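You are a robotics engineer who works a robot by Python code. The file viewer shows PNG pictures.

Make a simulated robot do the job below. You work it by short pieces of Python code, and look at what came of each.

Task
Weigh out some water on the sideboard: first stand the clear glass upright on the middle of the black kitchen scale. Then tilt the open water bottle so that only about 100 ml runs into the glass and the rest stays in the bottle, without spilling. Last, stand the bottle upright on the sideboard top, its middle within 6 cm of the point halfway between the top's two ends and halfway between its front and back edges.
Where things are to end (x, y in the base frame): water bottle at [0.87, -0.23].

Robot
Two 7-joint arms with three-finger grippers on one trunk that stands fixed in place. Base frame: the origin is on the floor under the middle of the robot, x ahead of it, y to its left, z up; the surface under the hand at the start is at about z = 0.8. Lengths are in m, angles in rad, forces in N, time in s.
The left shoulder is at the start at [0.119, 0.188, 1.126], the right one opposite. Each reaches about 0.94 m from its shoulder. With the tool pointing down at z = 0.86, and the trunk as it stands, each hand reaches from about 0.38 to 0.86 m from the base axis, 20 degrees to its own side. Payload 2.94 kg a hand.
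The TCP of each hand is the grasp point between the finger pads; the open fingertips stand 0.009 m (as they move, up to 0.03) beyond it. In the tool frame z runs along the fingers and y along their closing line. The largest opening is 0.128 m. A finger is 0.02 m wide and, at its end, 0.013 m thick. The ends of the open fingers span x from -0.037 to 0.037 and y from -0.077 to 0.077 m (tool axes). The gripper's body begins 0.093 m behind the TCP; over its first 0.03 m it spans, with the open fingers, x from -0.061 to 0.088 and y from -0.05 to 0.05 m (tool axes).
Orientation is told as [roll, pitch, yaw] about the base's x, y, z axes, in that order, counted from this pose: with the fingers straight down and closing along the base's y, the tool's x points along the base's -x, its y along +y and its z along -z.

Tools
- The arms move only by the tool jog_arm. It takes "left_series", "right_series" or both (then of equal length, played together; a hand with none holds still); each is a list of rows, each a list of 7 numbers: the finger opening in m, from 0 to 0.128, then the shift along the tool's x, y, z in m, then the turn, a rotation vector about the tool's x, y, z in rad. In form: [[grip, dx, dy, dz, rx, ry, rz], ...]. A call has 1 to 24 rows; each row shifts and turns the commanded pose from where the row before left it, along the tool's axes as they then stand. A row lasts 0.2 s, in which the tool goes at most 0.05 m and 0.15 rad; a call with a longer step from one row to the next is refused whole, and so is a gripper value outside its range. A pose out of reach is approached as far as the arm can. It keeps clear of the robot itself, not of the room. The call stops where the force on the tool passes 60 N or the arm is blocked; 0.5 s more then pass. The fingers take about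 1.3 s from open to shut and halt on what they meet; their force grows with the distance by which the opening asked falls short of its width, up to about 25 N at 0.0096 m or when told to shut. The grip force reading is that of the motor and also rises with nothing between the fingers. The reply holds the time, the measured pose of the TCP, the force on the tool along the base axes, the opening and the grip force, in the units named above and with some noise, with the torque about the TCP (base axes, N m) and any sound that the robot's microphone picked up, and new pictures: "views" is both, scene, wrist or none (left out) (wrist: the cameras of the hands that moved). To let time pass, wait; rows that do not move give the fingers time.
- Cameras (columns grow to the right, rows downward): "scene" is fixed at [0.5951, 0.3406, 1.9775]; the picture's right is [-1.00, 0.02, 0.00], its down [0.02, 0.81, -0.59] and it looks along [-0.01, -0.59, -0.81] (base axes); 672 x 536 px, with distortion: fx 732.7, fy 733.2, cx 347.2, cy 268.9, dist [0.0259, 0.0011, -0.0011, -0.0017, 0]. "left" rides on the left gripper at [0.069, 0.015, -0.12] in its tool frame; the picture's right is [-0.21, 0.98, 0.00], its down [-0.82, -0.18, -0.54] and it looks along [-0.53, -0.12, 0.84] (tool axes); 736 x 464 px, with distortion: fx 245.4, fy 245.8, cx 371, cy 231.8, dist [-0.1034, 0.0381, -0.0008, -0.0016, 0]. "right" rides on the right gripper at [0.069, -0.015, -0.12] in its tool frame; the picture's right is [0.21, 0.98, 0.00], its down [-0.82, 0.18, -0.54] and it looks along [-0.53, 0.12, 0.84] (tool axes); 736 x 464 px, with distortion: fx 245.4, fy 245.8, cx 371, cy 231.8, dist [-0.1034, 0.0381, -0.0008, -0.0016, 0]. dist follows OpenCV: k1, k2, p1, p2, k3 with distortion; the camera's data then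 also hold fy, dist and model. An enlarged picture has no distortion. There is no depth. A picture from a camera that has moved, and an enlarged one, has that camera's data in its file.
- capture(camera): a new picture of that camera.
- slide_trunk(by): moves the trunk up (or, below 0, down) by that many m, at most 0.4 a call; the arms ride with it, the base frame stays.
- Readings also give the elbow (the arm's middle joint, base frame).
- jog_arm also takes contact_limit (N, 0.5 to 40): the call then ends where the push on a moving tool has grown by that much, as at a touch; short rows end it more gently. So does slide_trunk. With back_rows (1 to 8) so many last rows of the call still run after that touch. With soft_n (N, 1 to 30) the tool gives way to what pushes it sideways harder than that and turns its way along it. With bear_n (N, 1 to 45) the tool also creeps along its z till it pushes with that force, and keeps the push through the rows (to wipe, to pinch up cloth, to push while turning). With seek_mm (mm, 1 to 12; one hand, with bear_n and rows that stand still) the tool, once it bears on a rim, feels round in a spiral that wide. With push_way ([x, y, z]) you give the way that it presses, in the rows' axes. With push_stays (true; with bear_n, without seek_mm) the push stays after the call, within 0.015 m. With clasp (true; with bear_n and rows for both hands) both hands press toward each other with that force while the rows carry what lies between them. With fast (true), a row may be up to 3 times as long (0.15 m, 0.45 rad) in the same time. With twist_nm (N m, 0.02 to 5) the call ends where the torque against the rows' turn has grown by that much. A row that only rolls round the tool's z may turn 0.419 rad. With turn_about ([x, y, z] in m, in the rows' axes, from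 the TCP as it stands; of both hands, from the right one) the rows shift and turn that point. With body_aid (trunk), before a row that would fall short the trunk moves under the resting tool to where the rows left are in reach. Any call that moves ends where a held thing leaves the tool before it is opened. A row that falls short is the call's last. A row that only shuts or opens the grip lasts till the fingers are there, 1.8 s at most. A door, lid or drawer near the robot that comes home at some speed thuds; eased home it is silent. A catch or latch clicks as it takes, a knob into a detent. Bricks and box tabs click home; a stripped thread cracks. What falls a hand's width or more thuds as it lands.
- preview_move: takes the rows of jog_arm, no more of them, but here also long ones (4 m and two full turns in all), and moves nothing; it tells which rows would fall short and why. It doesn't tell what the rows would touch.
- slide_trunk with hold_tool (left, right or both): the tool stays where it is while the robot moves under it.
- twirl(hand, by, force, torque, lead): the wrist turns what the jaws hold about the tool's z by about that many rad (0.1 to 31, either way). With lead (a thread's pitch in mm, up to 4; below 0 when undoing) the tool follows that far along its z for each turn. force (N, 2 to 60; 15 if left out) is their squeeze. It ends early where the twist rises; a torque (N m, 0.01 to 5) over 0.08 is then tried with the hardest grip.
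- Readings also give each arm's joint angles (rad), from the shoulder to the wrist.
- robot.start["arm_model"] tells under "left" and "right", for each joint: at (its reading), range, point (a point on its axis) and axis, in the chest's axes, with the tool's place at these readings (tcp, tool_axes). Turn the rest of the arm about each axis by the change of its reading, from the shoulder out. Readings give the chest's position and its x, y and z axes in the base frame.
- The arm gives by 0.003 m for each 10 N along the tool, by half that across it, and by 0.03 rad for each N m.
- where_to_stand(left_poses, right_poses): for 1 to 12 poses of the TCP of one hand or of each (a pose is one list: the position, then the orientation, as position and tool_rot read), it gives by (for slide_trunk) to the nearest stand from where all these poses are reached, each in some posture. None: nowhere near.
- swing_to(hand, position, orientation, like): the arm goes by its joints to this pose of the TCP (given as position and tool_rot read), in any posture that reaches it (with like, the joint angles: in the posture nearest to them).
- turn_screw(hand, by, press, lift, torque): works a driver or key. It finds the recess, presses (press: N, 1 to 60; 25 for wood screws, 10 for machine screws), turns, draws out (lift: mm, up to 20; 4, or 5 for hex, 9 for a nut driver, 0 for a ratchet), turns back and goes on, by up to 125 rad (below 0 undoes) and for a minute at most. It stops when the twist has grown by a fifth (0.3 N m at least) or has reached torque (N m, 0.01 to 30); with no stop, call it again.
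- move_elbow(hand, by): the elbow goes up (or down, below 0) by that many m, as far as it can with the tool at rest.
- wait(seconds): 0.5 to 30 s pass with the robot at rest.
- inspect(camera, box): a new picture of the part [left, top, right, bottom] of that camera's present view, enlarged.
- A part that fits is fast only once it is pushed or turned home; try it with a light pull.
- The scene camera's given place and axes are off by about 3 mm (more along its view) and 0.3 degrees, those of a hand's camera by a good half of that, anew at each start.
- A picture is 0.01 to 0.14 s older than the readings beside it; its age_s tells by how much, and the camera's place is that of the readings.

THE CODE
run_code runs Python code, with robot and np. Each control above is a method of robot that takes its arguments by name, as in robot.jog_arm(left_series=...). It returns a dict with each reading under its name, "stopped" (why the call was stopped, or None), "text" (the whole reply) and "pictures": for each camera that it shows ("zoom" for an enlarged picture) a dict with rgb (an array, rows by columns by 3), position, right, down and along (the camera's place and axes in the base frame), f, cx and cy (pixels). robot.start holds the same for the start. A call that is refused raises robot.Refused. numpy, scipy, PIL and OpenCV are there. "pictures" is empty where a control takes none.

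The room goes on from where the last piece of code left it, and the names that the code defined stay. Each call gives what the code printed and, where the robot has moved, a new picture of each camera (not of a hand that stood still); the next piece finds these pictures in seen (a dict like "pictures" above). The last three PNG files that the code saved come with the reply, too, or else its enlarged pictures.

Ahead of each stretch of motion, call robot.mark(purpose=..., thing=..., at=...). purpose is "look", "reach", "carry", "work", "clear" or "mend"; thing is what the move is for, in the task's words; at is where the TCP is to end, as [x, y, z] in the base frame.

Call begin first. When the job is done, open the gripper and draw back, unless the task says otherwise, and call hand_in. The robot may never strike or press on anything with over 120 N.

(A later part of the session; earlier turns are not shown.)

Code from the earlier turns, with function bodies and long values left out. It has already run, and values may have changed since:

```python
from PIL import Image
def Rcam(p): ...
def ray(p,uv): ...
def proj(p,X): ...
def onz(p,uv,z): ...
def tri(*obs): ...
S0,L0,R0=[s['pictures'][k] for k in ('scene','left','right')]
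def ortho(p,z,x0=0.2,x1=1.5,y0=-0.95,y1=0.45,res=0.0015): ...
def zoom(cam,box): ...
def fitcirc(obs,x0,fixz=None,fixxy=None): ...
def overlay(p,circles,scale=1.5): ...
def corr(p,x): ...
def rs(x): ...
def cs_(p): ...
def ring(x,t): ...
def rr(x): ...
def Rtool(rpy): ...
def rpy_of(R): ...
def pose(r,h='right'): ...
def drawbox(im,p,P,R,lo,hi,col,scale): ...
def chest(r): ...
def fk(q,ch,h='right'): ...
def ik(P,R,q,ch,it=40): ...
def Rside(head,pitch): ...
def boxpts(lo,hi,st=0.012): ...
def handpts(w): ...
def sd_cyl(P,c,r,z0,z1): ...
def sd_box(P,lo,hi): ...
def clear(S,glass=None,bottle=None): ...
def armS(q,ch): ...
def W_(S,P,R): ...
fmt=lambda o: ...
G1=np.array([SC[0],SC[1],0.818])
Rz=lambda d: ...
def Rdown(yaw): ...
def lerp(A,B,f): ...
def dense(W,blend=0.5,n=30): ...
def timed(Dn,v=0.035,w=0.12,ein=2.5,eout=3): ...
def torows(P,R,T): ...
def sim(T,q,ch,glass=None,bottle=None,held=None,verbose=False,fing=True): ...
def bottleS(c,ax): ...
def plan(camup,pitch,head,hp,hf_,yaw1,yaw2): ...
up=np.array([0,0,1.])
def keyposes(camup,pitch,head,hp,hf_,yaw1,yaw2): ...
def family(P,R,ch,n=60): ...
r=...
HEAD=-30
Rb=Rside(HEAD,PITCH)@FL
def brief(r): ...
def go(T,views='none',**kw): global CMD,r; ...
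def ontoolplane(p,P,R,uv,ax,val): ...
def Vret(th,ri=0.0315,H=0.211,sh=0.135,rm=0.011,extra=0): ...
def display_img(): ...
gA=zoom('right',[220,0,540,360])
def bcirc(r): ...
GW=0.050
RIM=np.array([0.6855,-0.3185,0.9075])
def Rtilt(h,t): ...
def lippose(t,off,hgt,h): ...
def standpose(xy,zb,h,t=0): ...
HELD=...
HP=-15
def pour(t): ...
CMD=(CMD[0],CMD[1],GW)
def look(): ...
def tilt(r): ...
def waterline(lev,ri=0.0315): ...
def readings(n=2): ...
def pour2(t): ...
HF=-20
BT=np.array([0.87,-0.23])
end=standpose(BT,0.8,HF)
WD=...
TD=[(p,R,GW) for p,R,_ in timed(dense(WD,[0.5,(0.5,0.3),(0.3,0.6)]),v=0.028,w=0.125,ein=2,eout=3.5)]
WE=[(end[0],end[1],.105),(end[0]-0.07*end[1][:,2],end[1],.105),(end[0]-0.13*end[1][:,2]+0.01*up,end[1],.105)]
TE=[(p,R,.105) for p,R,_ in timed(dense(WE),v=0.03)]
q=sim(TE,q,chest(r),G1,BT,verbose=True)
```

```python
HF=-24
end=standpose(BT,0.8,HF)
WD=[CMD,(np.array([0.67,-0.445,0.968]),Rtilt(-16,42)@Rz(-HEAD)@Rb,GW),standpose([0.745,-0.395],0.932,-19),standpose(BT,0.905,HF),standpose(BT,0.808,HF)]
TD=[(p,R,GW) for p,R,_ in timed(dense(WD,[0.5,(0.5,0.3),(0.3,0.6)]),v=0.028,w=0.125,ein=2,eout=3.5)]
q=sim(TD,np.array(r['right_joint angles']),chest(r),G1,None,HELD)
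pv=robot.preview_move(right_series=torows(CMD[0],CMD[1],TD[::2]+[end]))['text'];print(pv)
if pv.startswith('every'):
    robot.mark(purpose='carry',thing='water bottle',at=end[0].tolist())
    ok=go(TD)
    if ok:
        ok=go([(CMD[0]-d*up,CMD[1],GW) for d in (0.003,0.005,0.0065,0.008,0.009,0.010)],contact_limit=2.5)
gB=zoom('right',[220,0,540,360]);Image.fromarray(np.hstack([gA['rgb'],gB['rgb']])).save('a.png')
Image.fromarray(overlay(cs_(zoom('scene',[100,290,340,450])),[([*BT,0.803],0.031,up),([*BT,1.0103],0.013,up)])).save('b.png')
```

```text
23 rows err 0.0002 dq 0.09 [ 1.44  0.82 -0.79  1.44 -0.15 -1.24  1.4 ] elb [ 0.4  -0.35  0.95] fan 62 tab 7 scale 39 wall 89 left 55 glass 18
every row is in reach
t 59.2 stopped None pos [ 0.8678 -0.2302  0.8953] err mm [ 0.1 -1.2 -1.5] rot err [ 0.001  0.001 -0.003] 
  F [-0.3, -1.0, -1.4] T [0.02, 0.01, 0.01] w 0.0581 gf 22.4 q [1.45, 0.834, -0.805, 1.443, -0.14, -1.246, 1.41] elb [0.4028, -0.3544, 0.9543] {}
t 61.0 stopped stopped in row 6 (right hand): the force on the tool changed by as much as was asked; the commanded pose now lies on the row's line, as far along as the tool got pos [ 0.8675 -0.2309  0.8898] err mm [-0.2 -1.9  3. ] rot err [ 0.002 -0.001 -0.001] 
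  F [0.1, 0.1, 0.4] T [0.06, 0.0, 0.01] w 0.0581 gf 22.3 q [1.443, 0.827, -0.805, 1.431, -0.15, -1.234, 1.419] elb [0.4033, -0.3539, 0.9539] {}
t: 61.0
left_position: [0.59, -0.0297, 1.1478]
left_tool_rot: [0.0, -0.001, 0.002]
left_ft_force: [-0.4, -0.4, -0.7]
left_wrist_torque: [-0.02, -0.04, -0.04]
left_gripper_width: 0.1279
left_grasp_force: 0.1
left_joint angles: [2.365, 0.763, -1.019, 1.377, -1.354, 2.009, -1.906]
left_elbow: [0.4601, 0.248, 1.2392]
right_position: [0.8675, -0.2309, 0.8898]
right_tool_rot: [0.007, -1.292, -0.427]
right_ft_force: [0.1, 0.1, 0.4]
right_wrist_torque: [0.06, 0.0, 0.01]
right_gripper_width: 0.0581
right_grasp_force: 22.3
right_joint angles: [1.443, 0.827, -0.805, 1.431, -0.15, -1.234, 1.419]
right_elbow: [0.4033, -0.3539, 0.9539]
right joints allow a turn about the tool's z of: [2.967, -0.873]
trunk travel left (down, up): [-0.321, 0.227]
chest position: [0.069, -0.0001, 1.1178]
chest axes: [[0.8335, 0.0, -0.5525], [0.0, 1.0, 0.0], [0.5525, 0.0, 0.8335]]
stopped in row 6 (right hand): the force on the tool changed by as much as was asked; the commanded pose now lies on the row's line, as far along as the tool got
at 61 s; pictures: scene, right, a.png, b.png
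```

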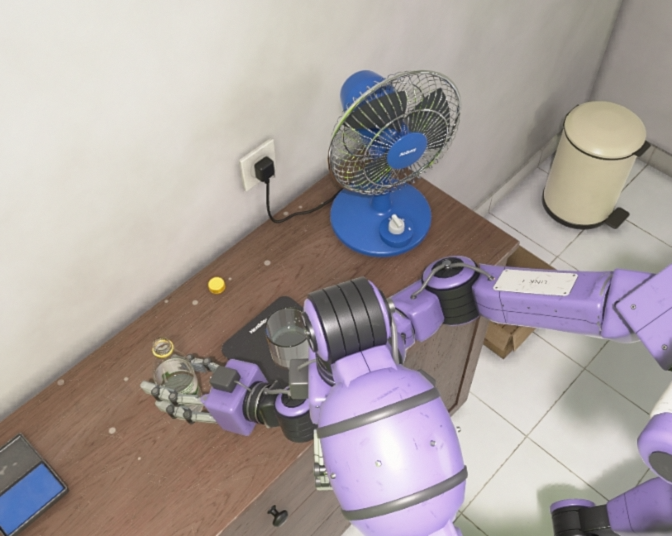

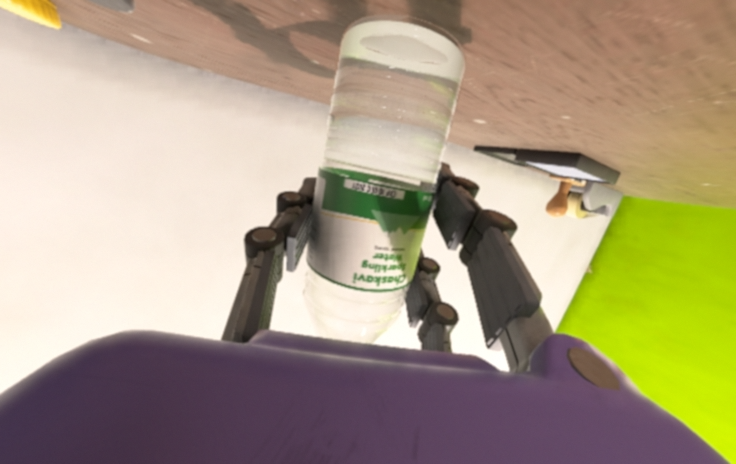

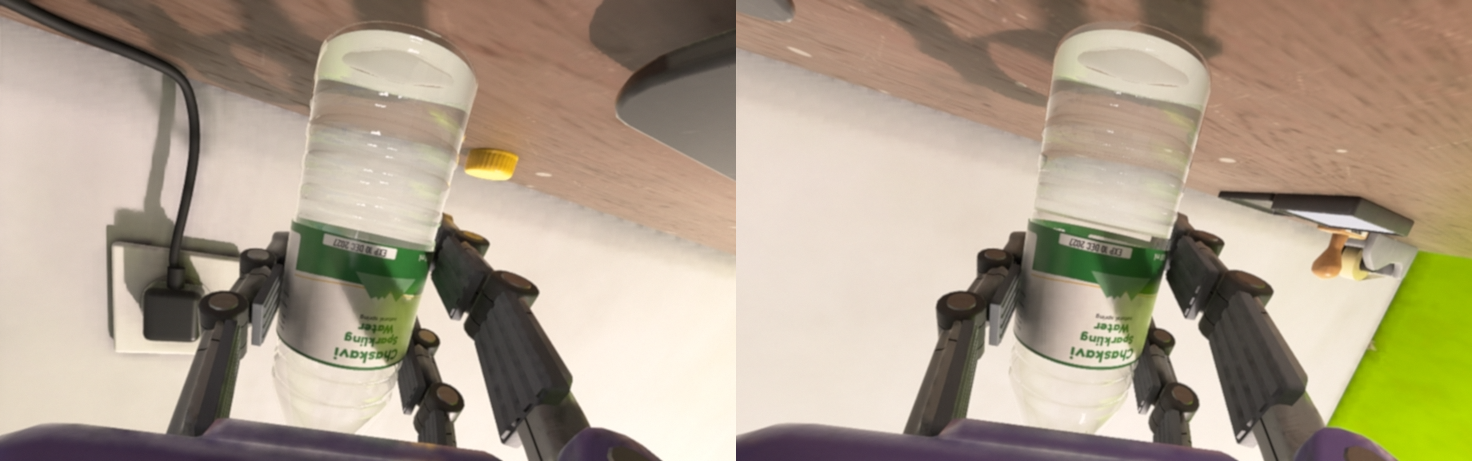

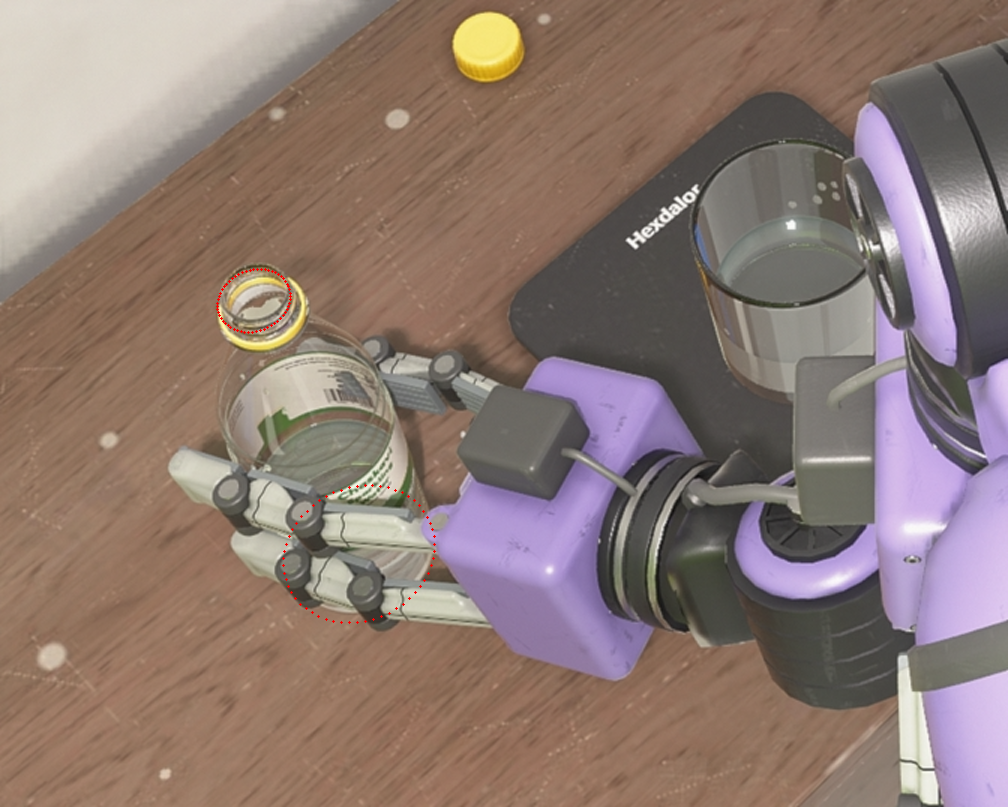

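```python
P,R,_=CMD
WE=[(P,R,.11),(P-0.07*R[:,2],R,.11),(P-0.135*R[:,2]+0.03*up,R,.11)]
TE=[(p,R_,.11) for p,R_,_ in timed(dense(WE),v=0.03)]
q=sim(TE,np.array(r['right_joint angles']),chest(r),G1,BT)
pv=robot.preview_move(right_series=torows(P,R,TE))['text'];print(pv)
if pv.startswith('every'):
    robot.mark(purpose='clear',thing='water bottle',at=TE[-1][0].tolist())
    ok=go([(P,R,.11)]+TE)
Image.fromarray(overlay(cs_(zoom('scene',[100,290,340,450])),[([*BT,0.803],0.031,up),([*BT,1.0103],0.013,up),(RIM,0.0405,up)])).save('a.png')
Image.fromarray(robot.capture(camera='left')['pictures']['left']['rgb']).save('b.png')
Sn=robot.capture(camera='scene')['pictures']['scene']
Image.fromarray(np.hstack([S0['rgb'],Sn['rgb']])).save('c.png')
```

```text
8 rows err 0.0000 dq 0.11 [ 1.4   0.89 -0.77  1.93 -0.13 -1.66  1.35] elb [ 0.39 -0.38  0.96] fan 149 tab 36 scale 32 wall 129 left 70 glass 34 bottle 20
every row is in reach
t 64.0 stopped None pos [ 0.748  -0.1779  0.9559] err mm [-1.   0.1 -1.1] rot err [0.002 0.    0.002] 
  F [-0.2, 0.1, -0.6] T [0.04, -0.02, 0.02] w 0.1095 gf 0.2 q [1.396, 0.887, -0.77, 1.937, -0.124, -1.665, 1.351] elb [0.3871, -0.3773, 0.9529] {}
at 64 s; pictures: scene, right, a.png, b.png, c.png
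```

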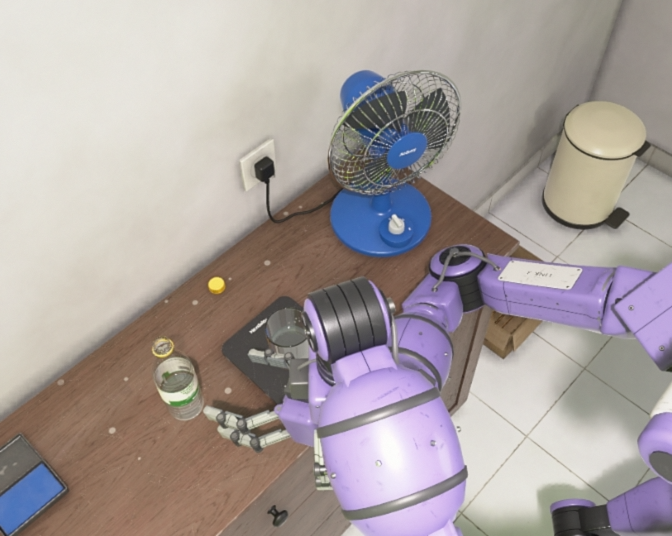

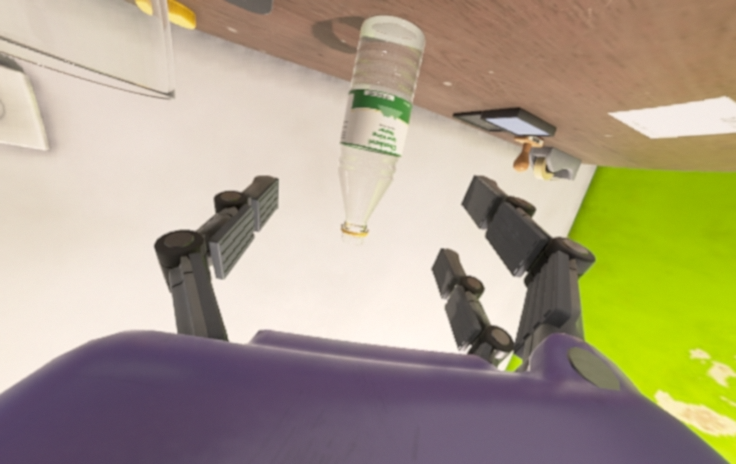

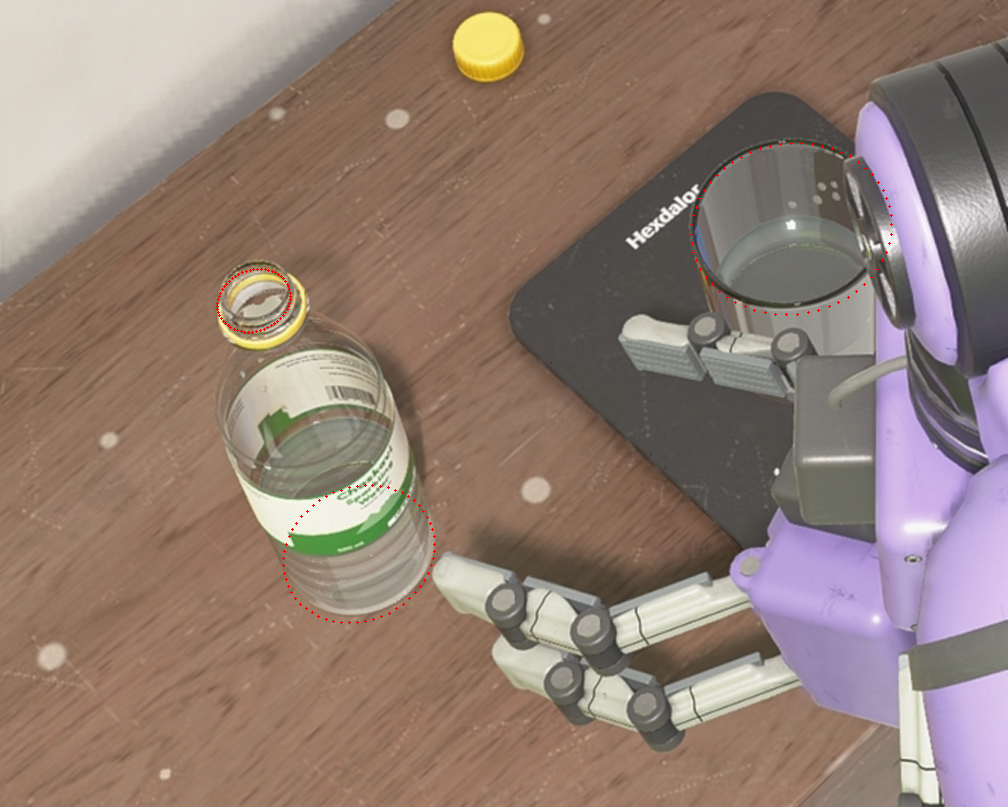

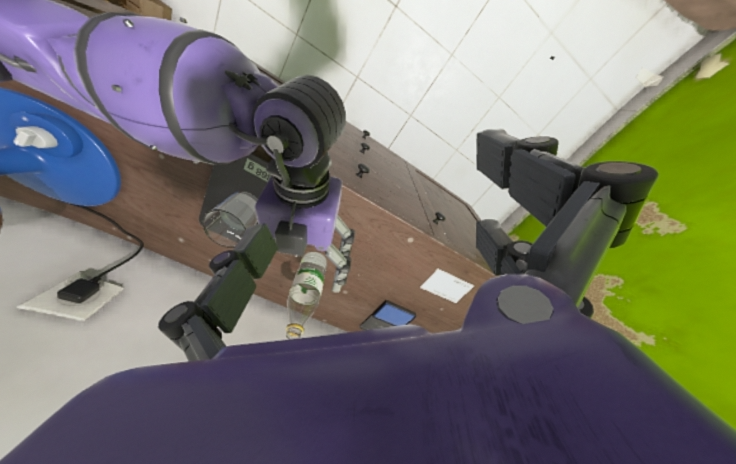

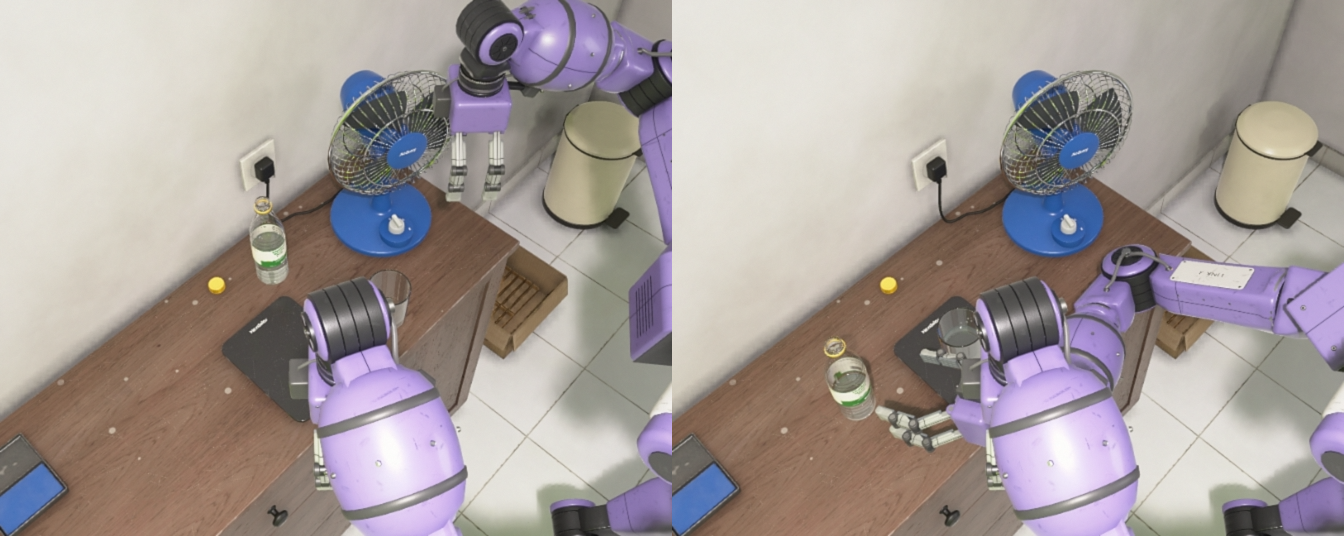

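```python
P,R=pose(r);hb,hf=handpts(0.11)
print(fmt(clear(np.vstack([W_(hb,P,R),W_(hf,P,R),armS(np.array(r['right_joint angles']),chest(r))]),G1,BT)))
print('neck ring',tri((seen['right'],(355,230)),(robot.capture(camera='left')['pictures']['left'],(296,329))))
Image.fromarray(zoom('left',[150,135,350,290])['rgb']).save('a.png')
```

```text
fan 150 tab 91 scale 101 wall 246 left 72 glass 54 bottle 98
neck ring (array([ 0.8605, -0.2279,  1.0001]), [0.002, 0.002])
at 64 s; pictures: a.png
```

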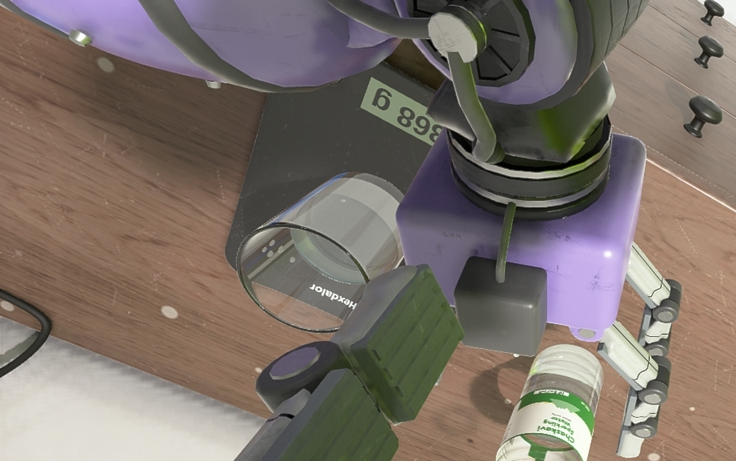

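Request:
hand_in()

```text
Handed in.
```

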